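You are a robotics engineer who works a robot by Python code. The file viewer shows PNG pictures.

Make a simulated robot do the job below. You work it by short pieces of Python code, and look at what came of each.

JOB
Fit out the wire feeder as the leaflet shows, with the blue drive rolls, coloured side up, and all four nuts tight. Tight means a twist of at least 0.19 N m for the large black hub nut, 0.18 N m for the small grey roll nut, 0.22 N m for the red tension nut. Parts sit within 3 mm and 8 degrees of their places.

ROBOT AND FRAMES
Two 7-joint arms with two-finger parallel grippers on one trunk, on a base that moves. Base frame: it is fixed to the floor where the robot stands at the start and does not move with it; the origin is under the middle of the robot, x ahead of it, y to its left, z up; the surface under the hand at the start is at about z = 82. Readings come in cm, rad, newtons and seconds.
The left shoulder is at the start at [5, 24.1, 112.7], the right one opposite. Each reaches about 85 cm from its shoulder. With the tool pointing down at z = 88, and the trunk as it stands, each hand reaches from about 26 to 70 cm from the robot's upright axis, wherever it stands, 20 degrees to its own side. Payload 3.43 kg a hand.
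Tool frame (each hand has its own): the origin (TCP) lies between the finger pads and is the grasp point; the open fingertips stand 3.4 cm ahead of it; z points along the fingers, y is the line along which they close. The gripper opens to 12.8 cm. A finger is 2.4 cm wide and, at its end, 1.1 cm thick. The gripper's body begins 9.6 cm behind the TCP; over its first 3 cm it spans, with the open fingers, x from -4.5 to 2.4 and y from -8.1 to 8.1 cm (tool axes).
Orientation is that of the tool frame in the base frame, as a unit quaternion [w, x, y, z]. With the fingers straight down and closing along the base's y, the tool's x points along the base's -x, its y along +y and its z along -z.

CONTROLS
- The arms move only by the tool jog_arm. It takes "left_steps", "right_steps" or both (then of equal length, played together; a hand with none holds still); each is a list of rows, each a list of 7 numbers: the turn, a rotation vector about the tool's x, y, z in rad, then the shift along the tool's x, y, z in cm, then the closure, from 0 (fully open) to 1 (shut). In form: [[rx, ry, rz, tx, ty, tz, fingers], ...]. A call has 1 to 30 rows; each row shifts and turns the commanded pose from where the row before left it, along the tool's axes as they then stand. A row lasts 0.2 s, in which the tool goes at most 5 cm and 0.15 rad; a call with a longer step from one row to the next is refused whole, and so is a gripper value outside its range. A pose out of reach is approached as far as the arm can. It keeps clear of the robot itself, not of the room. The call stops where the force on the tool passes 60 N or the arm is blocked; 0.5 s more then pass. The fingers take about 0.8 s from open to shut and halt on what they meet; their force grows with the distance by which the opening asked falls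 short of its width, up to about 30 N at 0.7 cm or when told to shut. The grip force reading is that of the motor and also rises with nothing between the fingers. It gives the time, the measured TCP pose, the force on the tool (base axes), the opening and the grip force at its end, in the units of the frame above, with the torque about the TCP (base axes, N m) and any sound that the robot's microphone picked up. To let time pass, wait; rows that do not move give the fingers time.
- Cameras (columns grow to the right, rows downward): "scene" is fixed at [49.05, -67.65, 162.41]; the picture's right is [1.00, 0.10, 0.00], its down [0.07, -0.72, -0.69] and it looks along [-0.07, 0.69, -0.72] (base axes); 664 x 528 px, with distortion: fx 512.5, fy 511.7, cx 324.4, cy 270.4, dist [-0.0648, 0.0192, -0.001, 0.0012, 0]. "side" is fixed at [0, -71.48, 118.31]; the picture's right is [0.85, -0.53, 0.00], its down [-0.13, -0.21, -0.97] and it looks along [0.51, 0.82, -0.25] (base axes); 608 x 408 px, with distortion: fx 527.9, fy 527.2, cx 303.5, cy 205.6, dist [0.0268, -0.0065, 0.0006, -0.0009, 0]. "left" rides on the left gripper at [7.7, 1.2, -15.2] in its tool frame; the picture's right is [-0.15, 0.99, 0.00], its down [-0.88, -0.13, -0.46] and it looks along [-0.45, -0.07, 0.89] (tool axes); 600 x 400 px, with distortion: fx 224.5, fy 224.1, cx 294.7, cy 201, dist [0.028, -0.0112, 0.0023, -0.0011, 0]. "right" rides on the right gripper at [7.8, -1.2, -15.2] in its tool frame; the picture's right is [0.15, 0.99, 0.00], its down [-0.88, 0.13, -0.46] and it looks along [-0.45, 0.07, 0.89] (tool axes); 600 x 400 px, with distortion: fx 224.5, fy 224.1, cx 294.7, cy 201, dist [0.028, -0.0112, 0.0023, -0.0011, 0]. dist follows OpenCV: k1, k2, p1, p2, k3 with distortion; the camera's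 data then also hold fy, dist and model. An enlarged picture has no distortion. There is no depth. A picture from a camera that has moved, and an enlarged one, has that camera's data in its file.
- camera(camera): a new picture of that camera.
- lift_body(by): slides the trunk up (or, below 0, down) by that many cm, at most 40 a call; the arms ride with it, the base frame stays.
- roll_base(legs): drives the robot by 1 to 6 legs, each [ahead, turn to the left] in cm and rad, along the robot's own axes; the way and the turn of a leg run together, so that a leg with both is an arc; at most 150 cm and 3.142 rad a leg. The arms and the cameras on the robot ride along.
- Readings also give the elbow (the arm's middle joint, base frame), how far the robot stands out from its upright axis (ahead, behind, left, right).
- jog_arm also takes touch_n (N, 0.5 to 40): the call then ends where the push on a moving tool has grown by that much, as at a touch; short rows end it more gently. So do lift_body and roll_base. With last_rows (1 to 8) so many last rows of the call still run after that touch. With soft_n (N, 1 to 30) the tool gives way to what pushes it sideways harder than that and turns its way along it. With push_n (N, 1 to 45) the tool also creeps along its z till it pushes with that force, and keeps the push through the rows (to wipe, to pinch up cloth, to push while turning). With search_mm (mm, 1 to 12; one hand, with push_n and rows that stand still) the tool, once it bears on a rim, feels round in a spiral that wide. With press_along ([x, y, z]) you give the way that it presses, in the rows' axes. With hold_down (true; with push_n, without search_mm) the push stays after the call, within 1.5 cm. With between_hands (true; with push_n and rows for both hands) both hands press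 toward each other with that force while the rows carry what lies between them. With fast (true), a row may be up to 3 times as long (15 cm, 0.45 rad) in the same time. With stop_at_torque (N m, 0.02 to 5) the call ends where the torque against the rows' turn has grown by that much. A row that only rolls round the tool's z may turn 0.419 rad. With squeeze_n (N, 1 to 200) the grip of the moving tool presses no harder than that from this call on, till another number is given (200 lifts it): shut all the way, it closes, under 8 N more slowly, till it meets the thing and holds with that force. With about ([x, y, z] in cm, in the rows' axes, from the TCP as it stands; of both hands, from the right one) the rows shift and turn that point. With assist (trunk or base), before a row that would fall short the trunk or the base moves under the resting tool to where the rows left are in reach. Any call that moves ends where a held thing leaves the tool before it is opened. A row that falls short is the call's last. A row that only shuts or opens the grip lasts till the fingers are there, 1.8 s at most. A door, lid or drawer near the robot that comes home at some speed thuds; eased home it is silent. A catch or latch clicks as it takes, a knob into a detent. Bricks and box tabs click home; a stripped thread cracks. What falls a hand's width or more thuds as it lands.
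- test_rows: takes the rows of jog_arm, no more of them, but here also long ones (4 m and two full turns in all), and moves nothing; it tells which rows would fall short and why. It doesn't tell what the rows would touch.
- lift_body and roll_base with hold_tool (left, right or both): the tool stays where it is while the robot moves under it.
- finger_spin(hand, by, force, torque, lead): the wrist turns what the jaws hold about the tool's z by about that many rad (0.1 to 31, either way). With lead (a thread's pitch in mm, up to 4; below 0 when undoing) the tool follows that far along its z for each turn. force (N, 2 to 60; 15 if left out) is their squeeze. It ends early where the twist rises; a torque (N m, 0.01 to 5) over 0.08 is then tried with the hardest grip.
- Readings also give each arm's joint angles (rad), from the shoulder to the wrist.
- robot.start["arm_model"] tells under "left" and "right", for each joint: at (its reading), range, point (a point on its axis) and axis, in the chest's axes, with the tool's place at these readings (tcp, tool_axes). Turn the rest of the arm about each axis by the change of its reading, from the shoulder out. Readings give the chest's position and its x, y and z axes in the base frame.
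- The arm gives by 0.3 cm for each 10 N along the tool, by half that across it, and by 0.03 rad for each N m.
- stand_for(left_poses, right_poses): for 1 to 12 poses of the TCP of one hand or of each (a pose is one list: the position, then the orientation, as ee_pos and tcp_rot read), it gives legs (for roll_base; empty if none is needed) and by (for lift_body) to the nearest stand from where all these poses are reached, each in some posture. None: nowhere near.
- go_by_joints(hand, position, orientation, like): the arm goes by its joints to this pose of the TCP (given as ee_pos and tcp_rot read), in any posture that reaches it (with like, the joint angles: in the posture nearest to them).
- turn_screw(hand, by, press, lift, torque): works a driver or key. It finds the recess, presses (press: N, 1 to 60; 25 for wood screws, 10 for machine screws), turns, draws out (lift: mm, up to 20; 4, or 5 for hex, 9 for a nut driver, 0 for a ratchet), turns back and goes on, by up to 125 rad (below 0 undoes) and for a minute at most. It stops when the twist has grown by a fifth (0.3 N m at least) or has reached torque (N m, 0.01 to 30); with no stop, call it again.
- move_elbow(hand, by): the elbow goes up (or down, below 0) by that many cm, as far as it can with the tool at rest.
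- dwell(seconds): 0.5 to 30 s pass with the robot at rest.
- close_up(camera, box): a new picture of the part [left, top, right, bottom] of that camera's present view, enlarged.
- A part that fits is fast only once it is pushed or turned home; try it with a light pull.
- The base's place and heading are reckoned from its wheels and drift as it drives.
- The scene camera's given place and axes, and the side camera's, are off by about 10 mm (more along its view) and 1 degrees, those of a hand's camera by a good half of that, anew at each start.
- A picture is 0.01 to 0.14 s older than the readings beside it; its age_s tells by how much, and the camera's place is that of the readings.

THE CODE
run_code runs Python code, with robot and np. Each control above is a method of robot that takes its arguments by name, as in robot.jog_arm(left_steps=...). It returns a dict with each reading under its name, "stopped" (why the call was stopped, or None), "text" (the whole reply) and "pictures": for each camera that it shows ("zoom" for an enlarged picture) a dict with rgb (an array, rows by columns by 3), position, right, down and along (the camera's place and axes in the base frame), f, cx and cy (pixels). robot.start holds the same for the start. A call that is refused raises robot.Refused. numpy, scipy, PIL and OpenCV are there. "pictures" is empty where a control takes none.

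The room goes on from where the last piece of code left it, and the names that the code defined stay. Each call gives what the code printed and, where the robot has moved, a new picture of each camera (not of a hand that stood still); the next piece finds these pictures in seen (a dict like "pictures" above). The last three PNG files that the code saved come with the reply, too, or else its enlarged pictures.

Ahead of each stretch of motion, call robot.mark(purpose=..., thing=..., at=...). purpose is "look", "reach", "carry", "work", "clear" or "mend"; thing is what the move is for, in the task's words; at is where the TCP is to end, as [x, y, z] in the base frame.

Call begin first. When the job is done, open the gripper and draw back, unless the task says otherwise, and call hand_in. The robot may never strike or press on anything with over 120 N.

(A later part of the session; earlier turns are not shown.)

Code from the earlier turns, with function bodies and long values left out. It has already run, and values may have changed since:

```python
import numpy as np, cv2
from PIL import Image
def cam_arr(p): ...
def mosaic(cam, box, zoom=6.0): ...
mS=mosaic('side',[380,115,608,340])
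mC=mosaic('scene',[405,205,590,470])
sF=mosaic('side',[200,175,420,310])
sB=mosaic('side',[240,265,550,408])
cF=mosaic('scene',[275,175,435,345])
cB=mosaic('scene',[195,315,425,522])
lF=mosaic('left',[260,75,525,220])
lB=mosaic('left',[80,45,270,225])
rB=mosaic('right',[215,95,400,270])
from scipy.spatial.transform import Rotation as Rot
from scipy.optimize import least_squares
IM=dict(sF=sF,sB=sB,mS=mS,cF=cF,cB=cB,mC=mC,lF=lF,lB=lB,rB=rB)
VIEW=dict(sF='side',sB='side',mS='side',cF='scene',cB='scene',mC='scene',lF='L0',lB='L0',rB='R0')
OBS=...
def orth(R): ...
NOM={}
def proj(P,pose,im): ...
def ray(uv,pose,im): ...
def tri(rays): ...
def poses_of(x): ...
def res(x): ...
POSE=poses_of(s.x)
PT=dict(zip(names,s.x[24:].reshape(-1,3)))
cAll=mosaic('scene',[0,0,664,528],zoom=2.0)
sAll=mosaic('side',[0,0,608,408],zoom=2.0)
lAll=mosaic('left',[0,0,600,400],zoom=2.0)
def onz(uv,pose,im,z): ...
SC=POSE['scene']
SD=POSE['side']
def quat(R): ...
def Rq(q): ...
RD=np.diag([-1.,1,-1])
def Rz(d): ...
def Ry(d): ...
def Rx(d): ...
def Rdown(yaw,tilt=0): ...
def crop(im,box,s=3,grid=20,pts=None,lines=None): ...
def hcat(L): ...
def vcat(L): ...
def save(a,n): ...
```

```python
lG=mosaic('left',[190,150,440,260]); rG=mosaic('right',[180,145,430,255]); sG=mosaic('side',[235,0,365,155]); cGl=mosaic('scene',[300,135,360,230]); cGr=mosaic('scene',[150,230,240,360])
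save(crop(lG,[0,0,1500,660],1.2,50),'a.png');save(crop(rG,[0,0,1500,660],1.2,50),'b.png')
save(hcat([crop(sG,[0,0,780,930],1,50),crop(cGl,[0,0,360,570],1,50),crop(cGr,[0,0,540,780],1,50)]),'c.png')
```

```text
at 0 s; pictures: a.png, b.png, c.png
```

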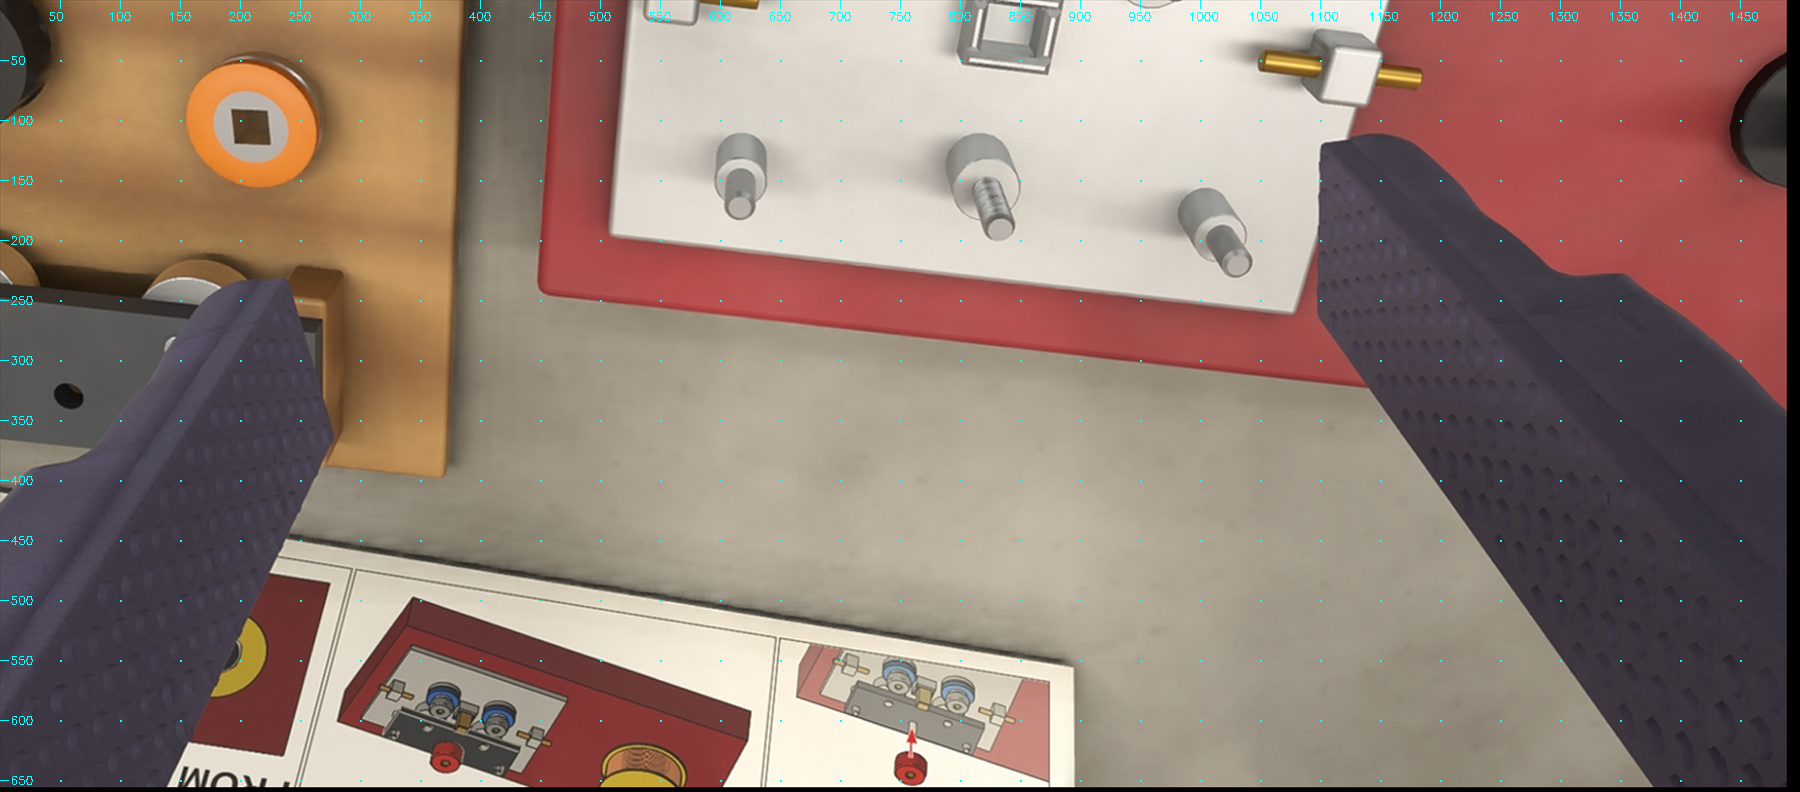

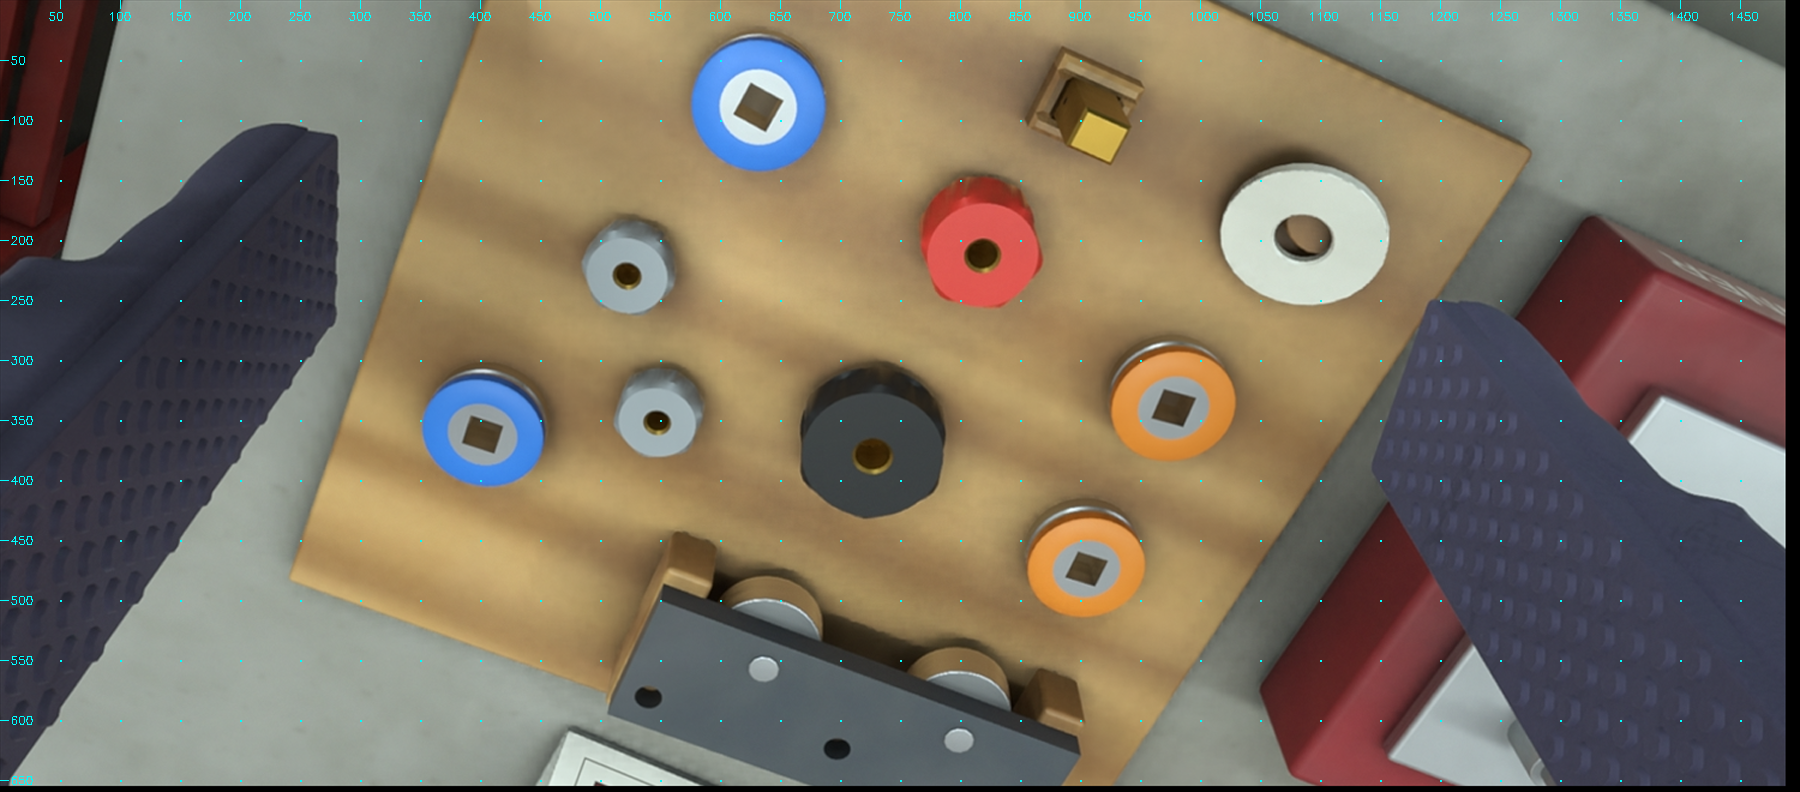

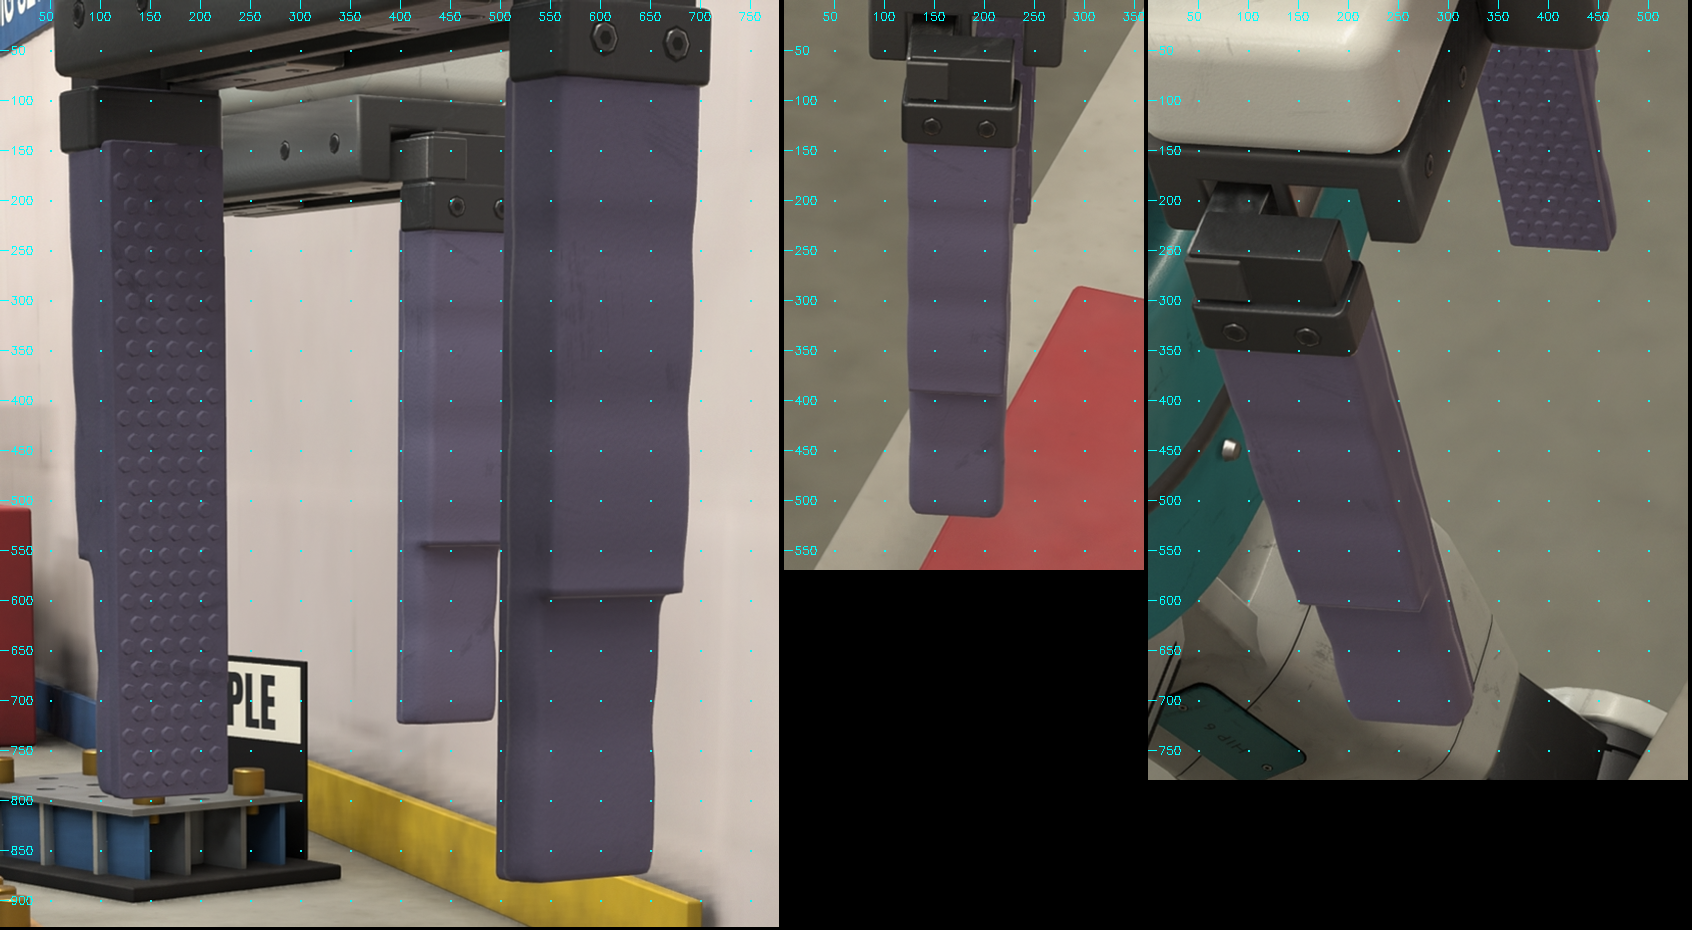

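```python
def spot(im,uv,h=25,s=6,extra=None):
    return crop(im,[uv[0]-h,uv[1]-h,uv[0]+h,uv[1]+h],s,10,pts=[uv]+([] if extra is None else list(extra)))
L=[(lG,(1101,119)),(lG,(1098,263)),(lG,(240,232)),(lG,(279,365)),(rG,(281,112)),(rG,(280,265)),(rG,(1191,248)),(rG,(1142,390)),(sG,(111,798)),(sG,(227,793)),(sG,(496,879)),(sG,(397,722)),(cGr,(364,245)),(cGr,(461,251)),(cGr,(327,693))]
save(vcat([hcat([spot(*a) for a in L[i:i+4]]) for i in range(0,16,4)]),'a.png')
```

```text
at 0 s; pictures: a.png
```

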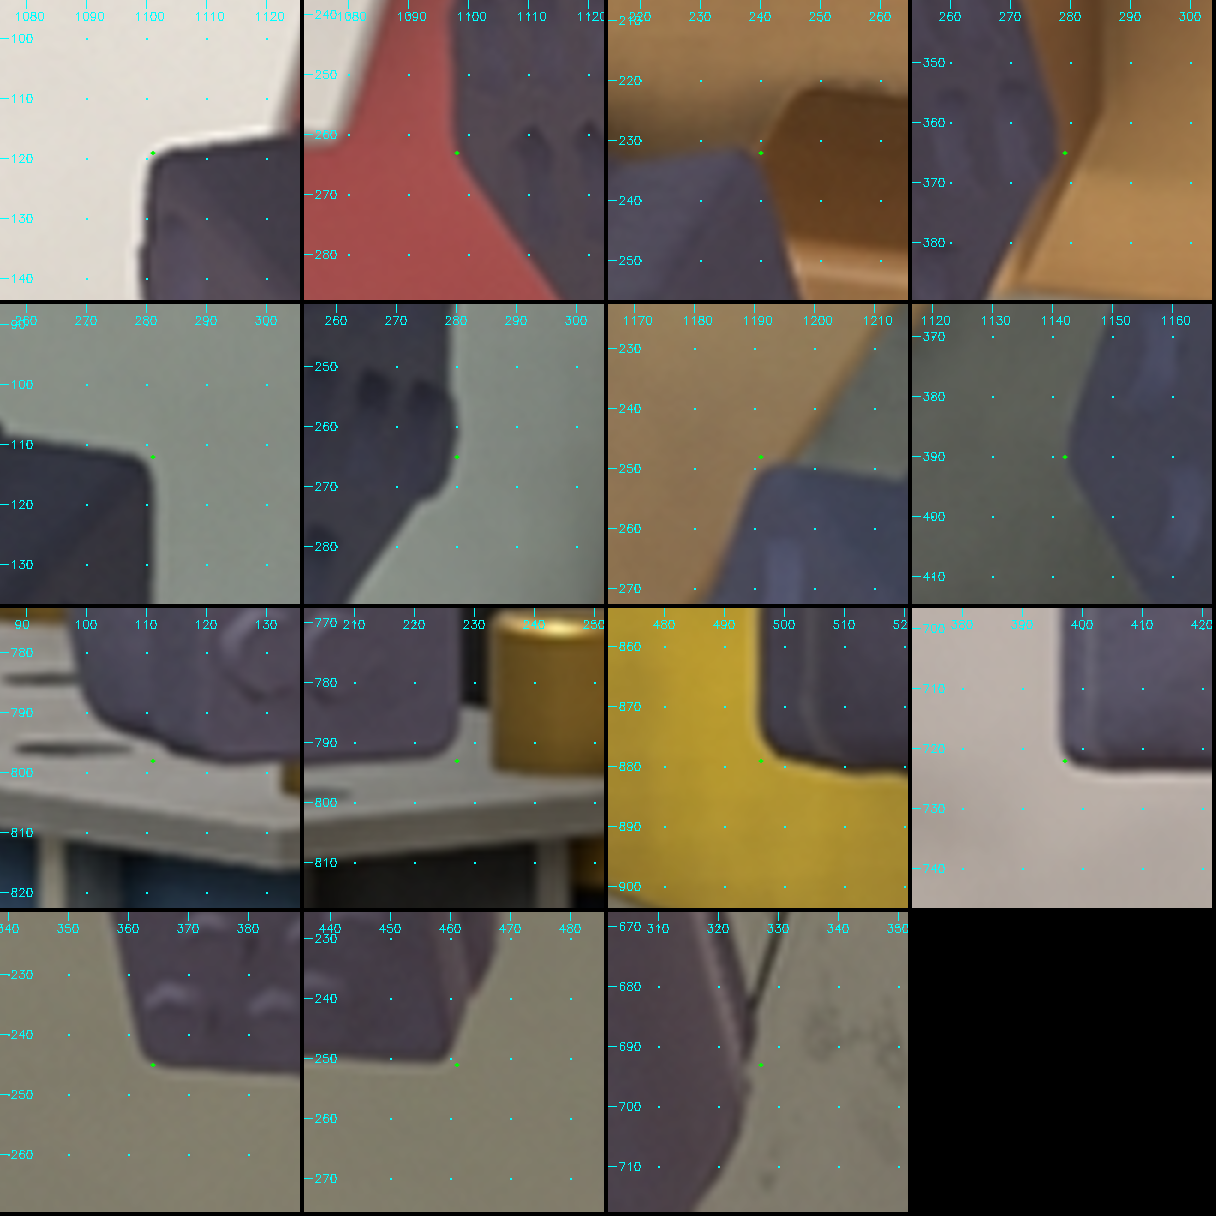

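```python
ST=robot.start
def ncoord(uv,im): return np.array([(uv[0]-im['cx'])/im['f'],(uv[1]-im['cy'])/im['f']])
# nominal mounts
HE0={}
for h,c in (('left',[7.7,1.2,-15.2]),('right',[7.8,-1.2,-15.2])):
    Rt=Rq(ST[h+'_tcp_rot']); p,Rc=cam_arr(ST['pictures'][h]); HE0[h]=(np.array(c),orth(Rc)@Rt)
FIX0={k:NOM[k] for k in('side','scene')}
SHOTS={}   # name -> dict(hand,p,R,stand,sp,sr)
def add_shot(name,hand,r,pic=None,stand=0,sp=0.08,sr=0.002):
    p=np.array(r[hand+'_ee_pos'],float);R=Rq(r[hand+'_tcp_rot'])
    if pic is not None:
        pc,Rc=cam_arr(pic); p2=pc-R@HE0[hand][0]; p=(p+p2)/2
    SHOTS[name]=dict(hand=hand,p=p,R=R,stand=stand,sp=sp,sr=sr,w=r[hand+'_gripper_width'])
add_shot('L0','left',ST,ST['pictures']['left']);add_shot('R0','right',ST,ST['pictures']['right'])
WOBS=[]  # (point, view, ncoord, f, sigma)
for n in OBS:
    for k,uv in OBS[n].items(): WOBS.append((n,VIEW[k],ncoord(uv,IM[k]),IM[k]['f'],1.0 if n in('c1','c2','c3','c4','guide') else 0.5))
TOBS=[]  # (shot,(sx,sy),view,ncoord,f,sigma)
def add_tip(shot,s,view,uv,im,sig=1.5): TOBS.append((shot,s,view,ncoord(uv,im),im['f'],sig))
for s_,uv in [((1,1),(1101,118.5)),((-1,1),(1097,262)),((1,-1),(239.5,231)),((-1,-1),(278.5,365))]: add_tip('L0',s_,'L0',uv,lG)
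for s_,uv in [((1,-1),(281.5,112)),((-1,-1),(278.5,265)),((1,1),(1191,248.5)),((-1,1),(1141.5,390))]: add_tip('R0',s_,'R0',uv,rG)
for s_,uv in [((1,1),(111,798.5)),((-1,1),(228,792)),((1,-1),(495.5,879))]: add_tip('R0',s_,'side',uv,sG,2)
add_tip('L0',(1,-1),'side',(396,723),sG,2)
for s_,uv in [((1,1),(362.5,245)),((-1,1),(460,251)),((-1,-1),(326,690))]: add_tip('R0',s_,'scene',uv,cGr,2.5)
LEVEL=[['blue1','blue2','or1','or2'],['grey1','grey2'],['h1','h2','h3'],['riv1','riv2'],['pinA','pinB'],['shaft1','shaft2'],['c1','c2','c3','c4']]
STANDS={}  # stand id -> pivot
SOL={}
def rv(v): return cv2.Rodrigues(np.asarray(v,float))[0]
def ba(verbose=True):
    keys=[];n=0;idx={}
    def reg(k,m):
        nonlocal n; idx[k]=slice(n,n+m); n+=m
    for k in FIX0: reg(('fix',k),6)
    for h in HE0: reg(('he',h),6)
    for s in SHOTS: reg(('shot',s),6)
    for s in STANDS: reg(('stand',s),3)
    pn=sorted({o[0] for o in WOBS})
    for p in pn: reg(('pt',p),3)
    reg(('tip',0),3)
    x0=np.zeros(n)
    for k,sl in idx.items():
        if k in SOL: x0[sl]=SOL[k]
        elif k[0]=='pt': x0[sl]=PT[k[1]]
    def unpack(x):
        pose={};tool={};he={}
        for k in FIX0: d=x[idx['fix',k]]; pose[k]=(FIX0[k][0]+d[:3],FIX0[k][1]@rv(d[3:]).T)
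        for h in HE0: d=x[idx['he',h]]; he[h]=(HE0[h][0]+d[:3],HE0[h][1]@rv(d[3:]).T)
        for s,S in SHOTS.items():
            d=x[idx['shot',s]]; p=S['p']+d[:3];R=rv(d[3:])@S['R']
            if S['stand'] in STANDS:
                e=x[idx['stand',S['stand']]];Q=rv([0,0,e[2]]);c=STANDS[S['stand']]
                p=Q@(p-c)+c+[e[0],e[1],0];R=Q@R
            tool[s]=(p,R);c,Rc=he[S['hand']];pose[s]=(p+R@c,Rc@R.T)
        return pose,tool,he
    def pr(P,ps):
        q=ps[1]@(P-ps[0]);return q[:2]/q[2]
    def f(x):
        pose,tool,he=unpack(x);r=[]
        for p,v,nc,ff,sg in WOBS: r.append((pr(x[idx['pt',p]],pose[v])-nc)*ff/sg)
        t=x[idx['tip',0]]
        for s,sg_,v,nc,ff,sg in TOBS:
            q=np.array([sg_[0]*(1.2+t[0]),sg_[1]*(SHOTS[s]['w']/2+t[1]),3.4+t[2]])
            r.append((pr(tool[s][0]+tool[s][1]@q,pose[v])-nc)*ff/sg)
        r.append(t/[0.1,0.06,0.06])
        for k in FIX0: d=x[idx['fix',k]]; r+= [d[:3]/0.9,d[3:]/0.017]
        for h in HE0: d=x[idx['he',h]]; r+= [d[:3]/0.5,d[3:]/0.009]
        for s,S in SHOTS.items(): d=x[idx['shot',s]]; r+=[d[:3]/S['sp'],d[3:]/S['sr']]
        for s in STANDS: r.append(x[idx['stand',s]]/[2,2,0.05])
        for g in LEVEL:
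            z=np.array([x[idx['pt',p]][2] for p in g]); r.append((z-z.mean())/0.02)
        return np.concatenate(r)
    s=least_squares(f,x0,loss='soft_l1',f_scale=2.0,x_scale='jac')
    for k,sl in idx.items(): SOL[k]=s.x[sl].copy()
    global POSE,TOOL,HE,SC,SD
    POSE,TOOL,HE=unpack(s.x);SC=POSE['scene'];SD=POSE['side']
    for p in pn: PT[p]=SOL['pt',p]
    r=s.fun
    if verbose:
        print('cost',s.cost,'rms world',np.sqrt(np.mean(r[:2*len(WOBS)]**2)))
        for k in idx:
            if k[0] in('fix','he','shot'): print(k,SOL[k][:3],np.degrees(SOL[k][3:]))
            elif k[0]!='pt': print(k,SOL[k])
        for i,o in enumerate(WOBS):
            if np.abs(r[2*i:2*i+2]).max()>3: print('  out',o[0],o[1],r[2*i:2*i+2]*o[4])
    return r
r=ba()
k=2*len(WOBS)
for i,o in enumerate(TOBS): print(o[:3],r[k+2*i:k+2*i+2]*o[5])
for n in PT: print(n,PT[n])
```

```text
cost 59.05246249416331 rms world 0.7090849319993963
('fix', 'side') [0.052 0.148 0.015] [-0.057 -0.352 -0.416]
('fix', 'scene') [-1.137  0.014  0.591] [ 1.429 -0.176 -1.184]
('he', 'left') [ 0.842 -0.562 -0.155] [ 0.334  0.189 -0.336]
('he', 'right') [-0.19  -0.352  0.749] [ 1.164  0.138 -0.198]
('shot', 'L0') [ 0.024 -0.036 -0.05 ] [-0.024 -0.006  0.049]
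('shot', 'R0') [-0.017  0.034  0.045] [0.048 0.01  0.026]
('tip', 0) [-0.026  0.066 -0.004]
('L0', (1, 1), 'L0') [-0.574 -0.338]
('L0', (-1, 1), 'L0') [0.773 0.861]
('L0', (1, -1), 'L0') [-0.194 -0.276]
('L0', (-1, -1), 'L0') [ 0.326 -1.179]
('R0', (1, -1), 'R0') [-0.304 -0.503]
('R0', (-1, -1), 'R0') [0.002 0.691]
('R0', (1, 1), 'R0') [ 0.36  -0.556]
('R0', (-1, 1), 'R0') [-0.008 -0.145]
('R0', (1, 1), 'side') [7.734 0.638]
('R0', (-1, 1), 'side') [-1.477  0.573]
('R0', (1, -1), 'side') [-0.807 -0.607]
('L0', (1, -1), 'side') [ 1.828 -2.114]
('R0', (1, 1), 'scene') [0.481 0.901]
('R0', (-1, 1), 'scene') [0.476 0.657]
('R0', (-1, -1), 'scene') [ 0.103 -1.123]
spindle [53.106 30.626 93.94 ]
pinA [53.416 13.941 91.555]
stud [51.18   7.842 92.528]
pinB [50.103  1.436 91.557]
shaft1 [46.314 12.776 90.703]
shaft2 [44.503  6.008 90.711]
c1 [43.218 20.176 87.687]
c2 [38.18   1.118 87.677]
c3 [51.98  -2.538 87.692]
c4 [56.998 16.608 87.684]
red [ 37.688 -18.581  85.816]
black [ 44.892 -20.589  85.435]
grey1 [ 40.273 -28.729  85.01 ]
grey2 [ 45.018 -27.333  85.008]
blue1 [ 34.712 -25.568  84.624]
blue2 [ 46.551 -32.747  84.613]
or1 [ 42.16  -11.577  84.613]
or2 [ 48.366 -12.915  84.613]
h1 [ 57.55  -13.944  86.705]
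h2 [ 55.322 -20.038  86.704]
h3 [ 54.237 -26.442  86.695]
riv1 [ 54.24  -16.142  86.812]
riv2 [ 52.44  -22.886  86.796]
guide [ 33.439 -16.286  86.748]
washer [36.153 -9.178 84.521]
spool [89.906 23.794 86.423]
at 0 s; pictures: none, as the robot has not moved
```

```python
from scipy.ndimage import map_coordinates, gaussian_filter1d
TOBS[:]=[o for o in TOBS if o[:3]!=('R0',(1,1),'side')]
def basis(nrm):
    nrm=np.asarray(nrm,float)/np.linalg.norm(nrm); a=np.cross([0,1,0],nrm);a/=np.linalg.norm(a); return a,np.cross(nrm,a),nrm
def circ(c,r,nrm=(0,0,1),th=None):
    if th is None: th=np.linspace(0,2*np.pi,73)
    a,b,_=basis(nrm); return np.asarray(c)+r*(np.cos(th)[:,None]*a+np.sin(th)[:,None]*b)
def edges(im,uv,nn,w,minG=4):
    ts=np.arange(-w-2,w+2.01,0.5)
    P=uv[:,None,:]+ts[None,:,None]*nn[:,None,:]
    if 'f32' not in im: im['f32']=cv2.GaussianBlur(im['rgb'].astype(np.float32),(0,0),0.8)
    V=cv2.remap(im['f32'],P[...,0].astype(np.float32),P[...,1].astype(np.float32),cv2.INTER_CUBIC,borderMode=cv2.BORDER_REPLICATE)
    G=np.linalg.norm(gaussian_filter1d(V,1.5,axis=1,order=1),axis=2)*2
    Gw=G*np.exp(-0.5*(ts/(1.2*w))**2); Gw[:,:4]=0;Gw[:,-4:]=0
    k=Gw.argmax(1);i=np.arange(len(uv))
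    for _ in range(3):
        k=np.clip(k+np.where(G[i,k+1]>G[i,k],1,np.where(G[i,k-1]>G[i,k],-1,0)),1,len(ts)-2)
    a,b,c=G[i,k-1],G[i,k],G[i,k+1]
    ok=(b>=a)&(b>=c)&(b>minG); d=np.where(ok,0.5*(a-c)/np.minimum(a-2*b+c,-1e-6),0)
    H,W=im['rgb'].shape[:2]; ok&=(uv[:,0]>w+4)&(uv[:,0]<W-w-4)&(uv[:,1]>w+4)&(uv[:,1]<H-w-4)
    return uv+(ts[k]+d*0.5)[:,None]*nn,ok
def fit_curves(model,x0,views,ws=(8,4,2.5),prior=None,show=None,s=3):
    """model(x,vi)-> list of Nx3 polylines ; views list of (pose,im)"""
    x=np.array(x0,float)
    for w in ws:
        D=[]
        for vi,(ps,im) in enumerate(views):
            U=[];N=[]
            for L in model(x,vi):
                uv=proj(L,ps,im);t=np.gradient(uv,axis=0);t/=np.linalg.norm(t,axis=1)[:,None]+1e-9;U.append(uv);N.append(np.c_[-t[:,1],t[:,0]])
            U=np.vstack(U);N=np.vstack(N);e,ok=edges(im,U,N,w);D.append((e,N,ok))
        def f(x):
            r=[(((proj(np.vstack(model(x,vi)),ps,im)-e)*N).sum(1))[ok] for vi,((ps,im),(e,N,ok)) in enumerate(zip(views,D))]
            if prior is not None: r.append((x-np.array(x0))/np.array(prior))
            return np.concatenate(r)
        so=least_squares(f,x,loss='cauchy',f_scale=max(0.5,w/4),x_scale='jac');x=so.x
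    info=(float(np.median(np.abs(so.fun))),int((np.abs(so.fun)<1).sum()),sum(len(d[2]) for d in D))
    tiles=[]
    for vi,((ps,im),(e,N,ok)) in enumerate(zip(views,D)):
        Ls=[proj(L,ps,im) for L in model(x,vi)];A=np.vstack(Ls);lo=A.min(0)-25;hi=A.max(0)+25
        sc=min(s,450/max(hi-lo)); tiles.append(crop(im,[*lo,*hi],sc,0,lines=Ls))
    return x,info,hcat(tiles)
VB=[(SD,sB),(SC,cB),(POSE['L0'],lB),(POSE['R0'],rB)]
def wm(x,vi): return [circ(x[:3],x[5],(x[3],x[4],1))]
# first guess of the washer's plane from outline points
wp=[[(183,232),(225,207),(300,226),(360,298),(215,291),(280,321)],[(479,185),(553,111),(628,185),(553,255)],[(787,322),(842,262),(936,355),(885,417)],[(809,495),(949,497),(880,552),(878,440)]]
def f0(x):
    r=[]
    for (ps,im),L in zip(VB,wp):
        nr=np.array([x[3],x[4],1])
        for uv in L:
            o,d=ray(uv,ps,im);P=o+d*((x[:3]-o)@nr)/(d@nr);r.append(np.linalg.norm(P-x[:3])-x[5])
    return r
x=least_squares(f0,[*PT['washer'],0.2,-0.3,2.1]).x
xW,info,t=fit_curves(wm,x,VB,ws=(3,2));print('washer',x,xW,info)
nW=basis((xW[3],xW[4],1))[2];print('tilt',np.degrees(np.arccos(nW[2])),'downhill azimuth',np.degrees(np.arctan2(nW[1],nW[0])))
T=[t]
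for nme,r0,dz in [('blue1',1.0,0),('blue2',1.0,0),('black',2.1,0),('red',1.5,0),('grey1',1.15,0),('grey2',1.15,0)]:
    x,info,t=fit_curves(lambda x,vi:[circ(x[:3],x[3])],[*PT[nme],r0],VB,ws=(5,3,2));print(nme,x,info);T.append(t)
save(vcat(T[:4]),'a.png');save(vcat(T[4:]),'b.png')
```

```text
washer [36.183 -9.163 84.509  0.275 -0.29   2.383] [36.177 -9.195 84.516  0.316 -0.293  2.379] (0.22166939076578981, 274, 292)
tilt 23.3019984791238 downhill azimuth -42.80527648635191
blue1 [ 34.706 -25.576  84.63    1.097] (0.1653925577275404, 292, 292)
blue2 [ 46.538 -32.745  84.624   1.096] (0.15612807697227207, 292, 292)
black [ 44.902 -20.582  85.411   2.193] (0.16853270017527805, 236, 292)
red [ 37.684 -18.582  85.815   1.597] (0.16752354877360487, 276, 292)
grey1 [ 40.272 -28.736  85.019   1.2  ] (0.1231002035629824, 290, 292)
grey2 [ 45.023 -27.333  85.017   1.201] (0.1371413062675561, 288, 292)
at 0 s; pictures: a.png, b.png
```

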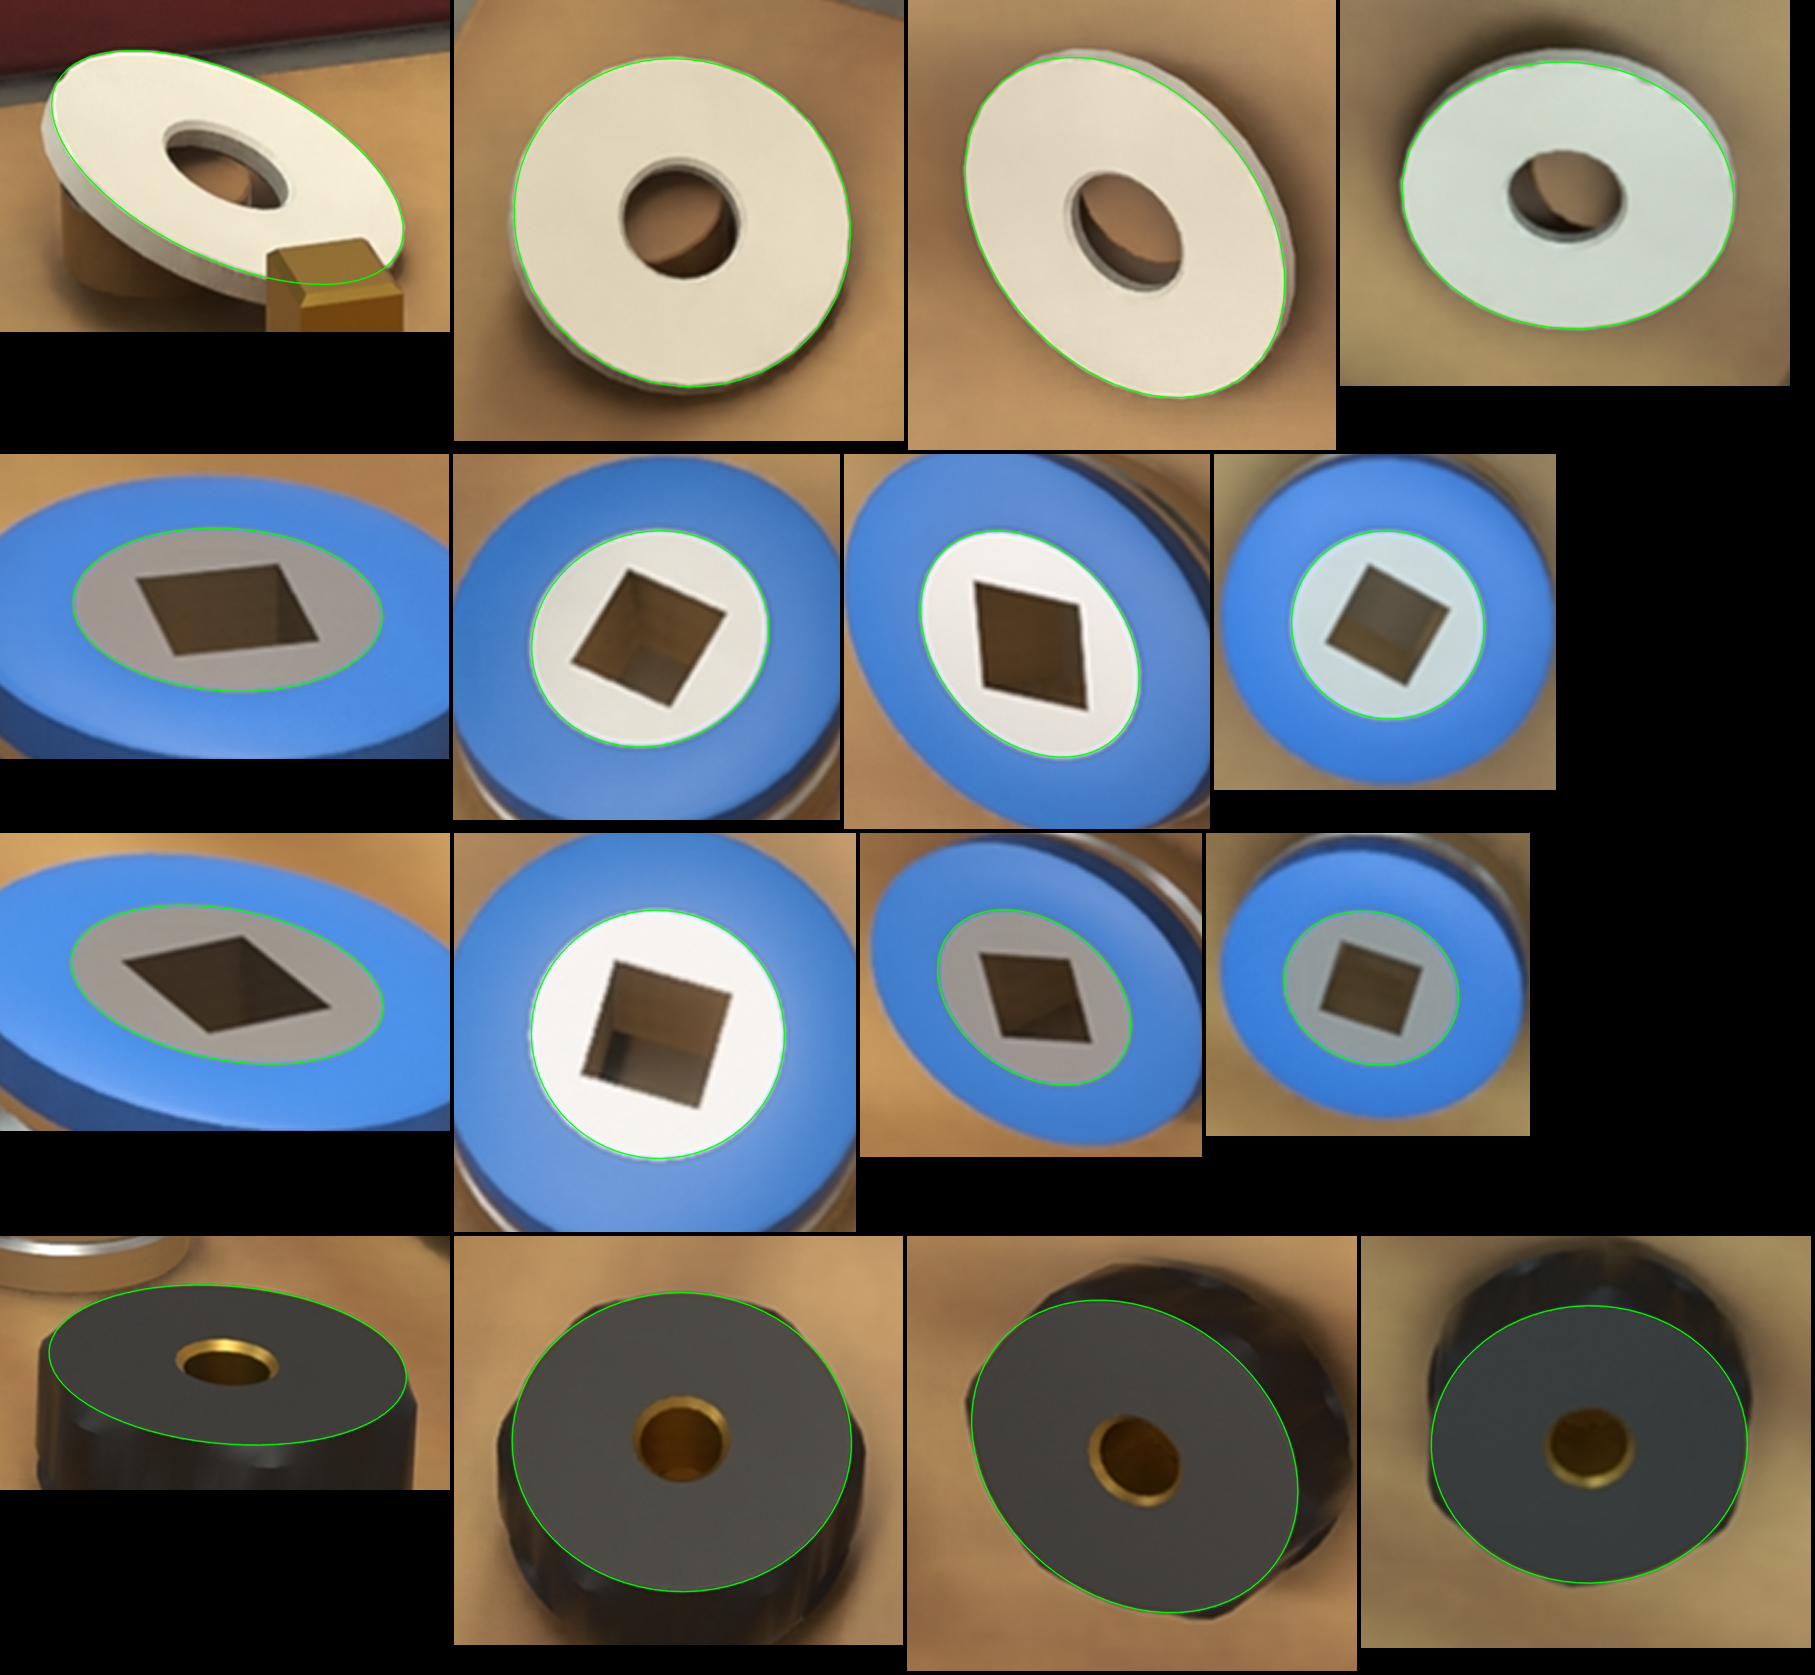

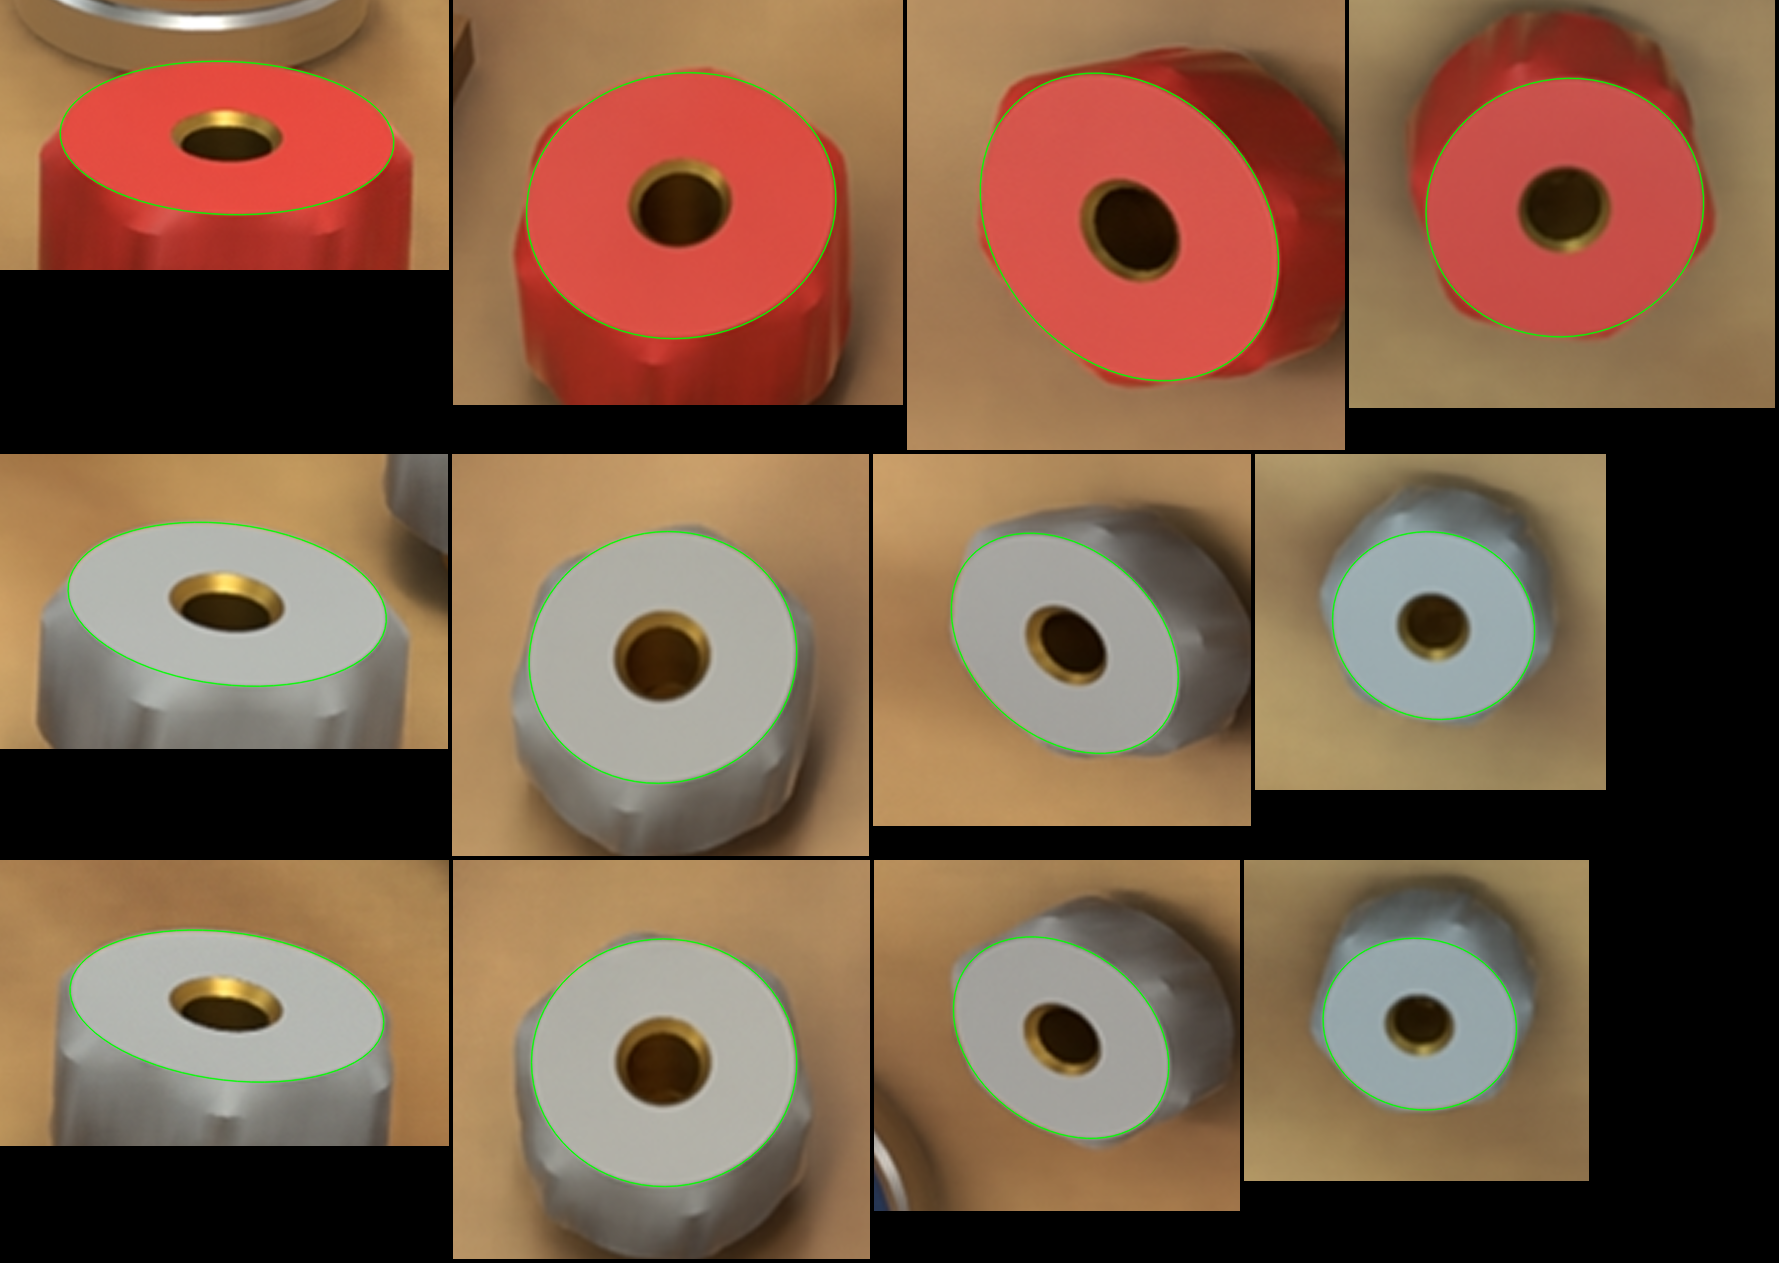

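```python
def ortho(ps,im,c,half,res=0.0125,z=None):
    n=int(2*half/res);g=(np.arange(n)-n/2+.5)*res
    X,Y=np.meshgrid(c[0]+g,c[1]-g);P=np.c_[X.ravel(),Y.ravel(),np.full(X.size,c[2] if z is None else z)]
    uv=proj(P,ps,im).astype(np.float32).reshape(n,n,2)
    return cv2.remap(im['rgb'],uv[...,0],uv[...,1],cv2.INTER_CUBIC)
def unwrap(ps,im,c,r,z0,z1):
    th=np.radians(np.arange(-180,180,0.25));zs=np.arange(z1,z0,-0.015)
    T,Z=np.meshgrid(th,zs);P=np.c_[c[0]+r*np.cos(T.ravel()),c[1]+r*np.sin(T.ravel()),Z.ravel()]
    uv=proj(P,ps,im).astype(np.float32).reshape(len(zs),len(th),2)
    a=cv2.remap(im['rgb'],uv[...,0],uv[...,1],cv2.INTER_CUBIC)
    for d in range(-180,180,15):
        x=int((d+180)*4);cv2.line(a,(x,0),(x,6),(0,255,255),1);cv2.putText(a,str(d),(x-12,16),0,0.35,(0,255,255),1)
    return a
rows=[]
for nme,r in [('black',2.35),('red',1.78),('grey1',1.38),('grey2',1.38)]:
    for ps,im in (VB[0],VB[1],VB[3]):
        a=unwrap(ps,im,PT[nme],r,PT[nme][2]-1.2,PT[nme][2]+0.4)
        if nme=='black': a=np.clip(a*2.2,0,255).astype(np.uint8)
        rows.append(a)
save(vcat(rows),'a.png')
def square(c,a,yaw,b=None,n=12,fr=0.8):
    b=a if b is None else b;Q=Rz(yaw);t=np.linspace(-fr,fr,n);o=np.ones(n);z=np.zeros(n)
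    return [np.asarray(c)+(np.c_[u*a/2,v*b/2,z])@Q.T for u,v in((t,o),(t,-o),(o,t),(-o,t))]
T=[];SQ={}
for nme,a,y in [('blue1',1.05,-19),('blue2',1.05,-9),('guide',1.2,-15)]:
    x,info,t=fit_curves(lambda x,vi:square(x[:3],x[3],x[4],x[5]),[*PT[nme],a,y,a],VB,ws=(4,2));print(nme,x,info);T.append(t);SQ[nme]=x
save(vcat(T),'b.png')
def zat(uv,ps,im,c,r=0):
    o,d=ray(uv,ps,im);h=np.linalg.norm(d[:2]);t=((np.asarray(c)[:2]-o[:2])@d[:2]/h-r)/h;return (o+d*t)[2]
def wat(px,ps,im,c): return px*((np.asarray(c)-ps[0])@ps[1][2])/im['f']
c=PT['shaft2'];print('shaft2: thread d',wat(19,SD,sF,c),'collar d',wat(73.5,SD,sF,c),'sq top',zat((494,395),SD,sF,c,.3),'collar top',zat((494,448),SD,sF,c,1.1),'plate',zat((494,459.5),SD,sF,c,1.1))
c=PT['stud'];print('stud d',wat(25,SD,sF,c),wat(57,SD,sF,c),'shoulder',zat((650,344),SD,sF,c,.9),'plate',zat((650,405),SD,sF,c,.9))
c=PT['pinB'];print('pin d',wat(27,SD,sF,c),wat(47,SD,sF,c),'shoulder',zat((738,402),SD,sF,c,.7))
c=PT['spindle'];print('spindle d',wat(26,SD,sF,c),wat(41.5,SD,sF,c),wat(105.5,SD,sF,c),'cone top',zat((364,109),SD,sF,c,.5),'cone bottom',zat((364,116.5),SD,sF,c,.8),'collar top',zat((364,248.5),SD,sF,c,2),'deck',zat((364,262),SD,sF,c,2))
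print('board',tri([ray((1812,684),SD,sB),ray((1116,1245),SC,cB),ray((258,941),*VB[2]),ray((35,779),*VB[3])]))
c=PT['blue1'];print('roll d',wat(188,SD,sB,c),'bottom',zat((622,692),SD,sB,c,1.9))
c=PT['grey1'];print('grey d',wat(138,SD,sB,c),'hex bottom',zat((935,644),SD,sB,c,1.3),'bottom',zat((935,655),SD,sB,c,.8))
c=PT['red'];print('red d',wat(159,SD,sB,c),'hex bottom',zat((542,471),SD,sB,c,1.7),'bottom',zat((542,476),SD,sB,c,.9))
c=PT['black'];print('black d',wat(204,SD,sB,c),'hex bottom',zat((850,438),SD,sB,c,2.3))
sk=[tri([ray(a,SC,cF),ray(b,POSE['L0'],lF)]) for a,b in [((400,562),(397,437)),((457.5,575.5),(385.5,501.5)),((477.5,532.5),(457,510))]]
print('socket',sk,(sk[0]+sk[2])/2); PT['socket']=(sk[0]+sk[2])/2
pc=[tri([ray(a,SD,sB),ray(b,SC,cB)]) for a,b in [((910,76),(1134,255)),((1075,57),(1292,299)),((1402,291),(1167,740)),((1214,318),(992,687))]];print('plate corners',np.array(pc), 'bottom',zat((1213,358),SD,sB,pc[3]))
print('feeder yaw',[np.degrees(np.arctan2(*(PT[a]-PT[b])[:2])) for a,b in(('pinA','pinB'),('shaft1','shaft2'),('c1','c2'),('c4','c3'),('h1','h3'))])
```

```text
blue1 [ 34.704 -25.575  84.62    1.059 -20.62    1.057] (0.08436787550818405, 192, 192)
blue2 [ 46.536 -32.746  84.614   1.057 -12.045   1.057] (0.14895330399466705, 192, 192)
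guide [ 33.433 -16.289  86.812   1.013 -15.011   1.194] (0.18069825974217607, 172, 192)
shaft2: thread d 0.5588990368047477 collar d 2.1620568002709977 sq top 89.55176520533963 collar top 88.18355314020667 plate 87.82865034925096
stud d 0.7710402710148053 1.757971817913756 shoulder 89.76570965075216 plate 87.79520369720952
pin d 0.7852121393349629 1.3668507610645653 shoulder 89.79644410768431
spindle d 0.9606296846195996 1.5333127658351302 3.897939681821837 cone top 92.42630446907165 cone bottom 92.21103888848327 collar top 87.49974408881856 deck 86.9839289276455
board [ 54.064 -39.207  83.059]
roll d 3.780411382406237 bottom 83.25930220738175
grey d 2.7833359387492536 hex bottom 83.80006983359826 bottom 83.25314661826405
red d 3.547697968393623 hex bottom 83.81712036358033 bottom 83.25704488332089
black d 4.691804292015893 hex bottom 83.82884644435346
socket [array([45.962,  8.047, 89.074]), array([47.945,  7.547, 89.068]), array([48.539,  9.743, 89.05 ])] [47.251  8.895 89.062]
plate corners [[ 54.265 -12.034  86.67 ]
 [ 58.974 -13.311  86.699]
 [ 55.147 -27.685  86.657]
 [ 50.446 -26.49   86.662]] bottom 85.7076877173655
feeder yaw [np.float64(14.839247468469798), np.float64(14.980490724437459), np.float64(14.807827858624492), np.float64(14.687609882784749), np.float64(14.849950084325027)]
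at 0 s; pictures: a.png, b.png
```

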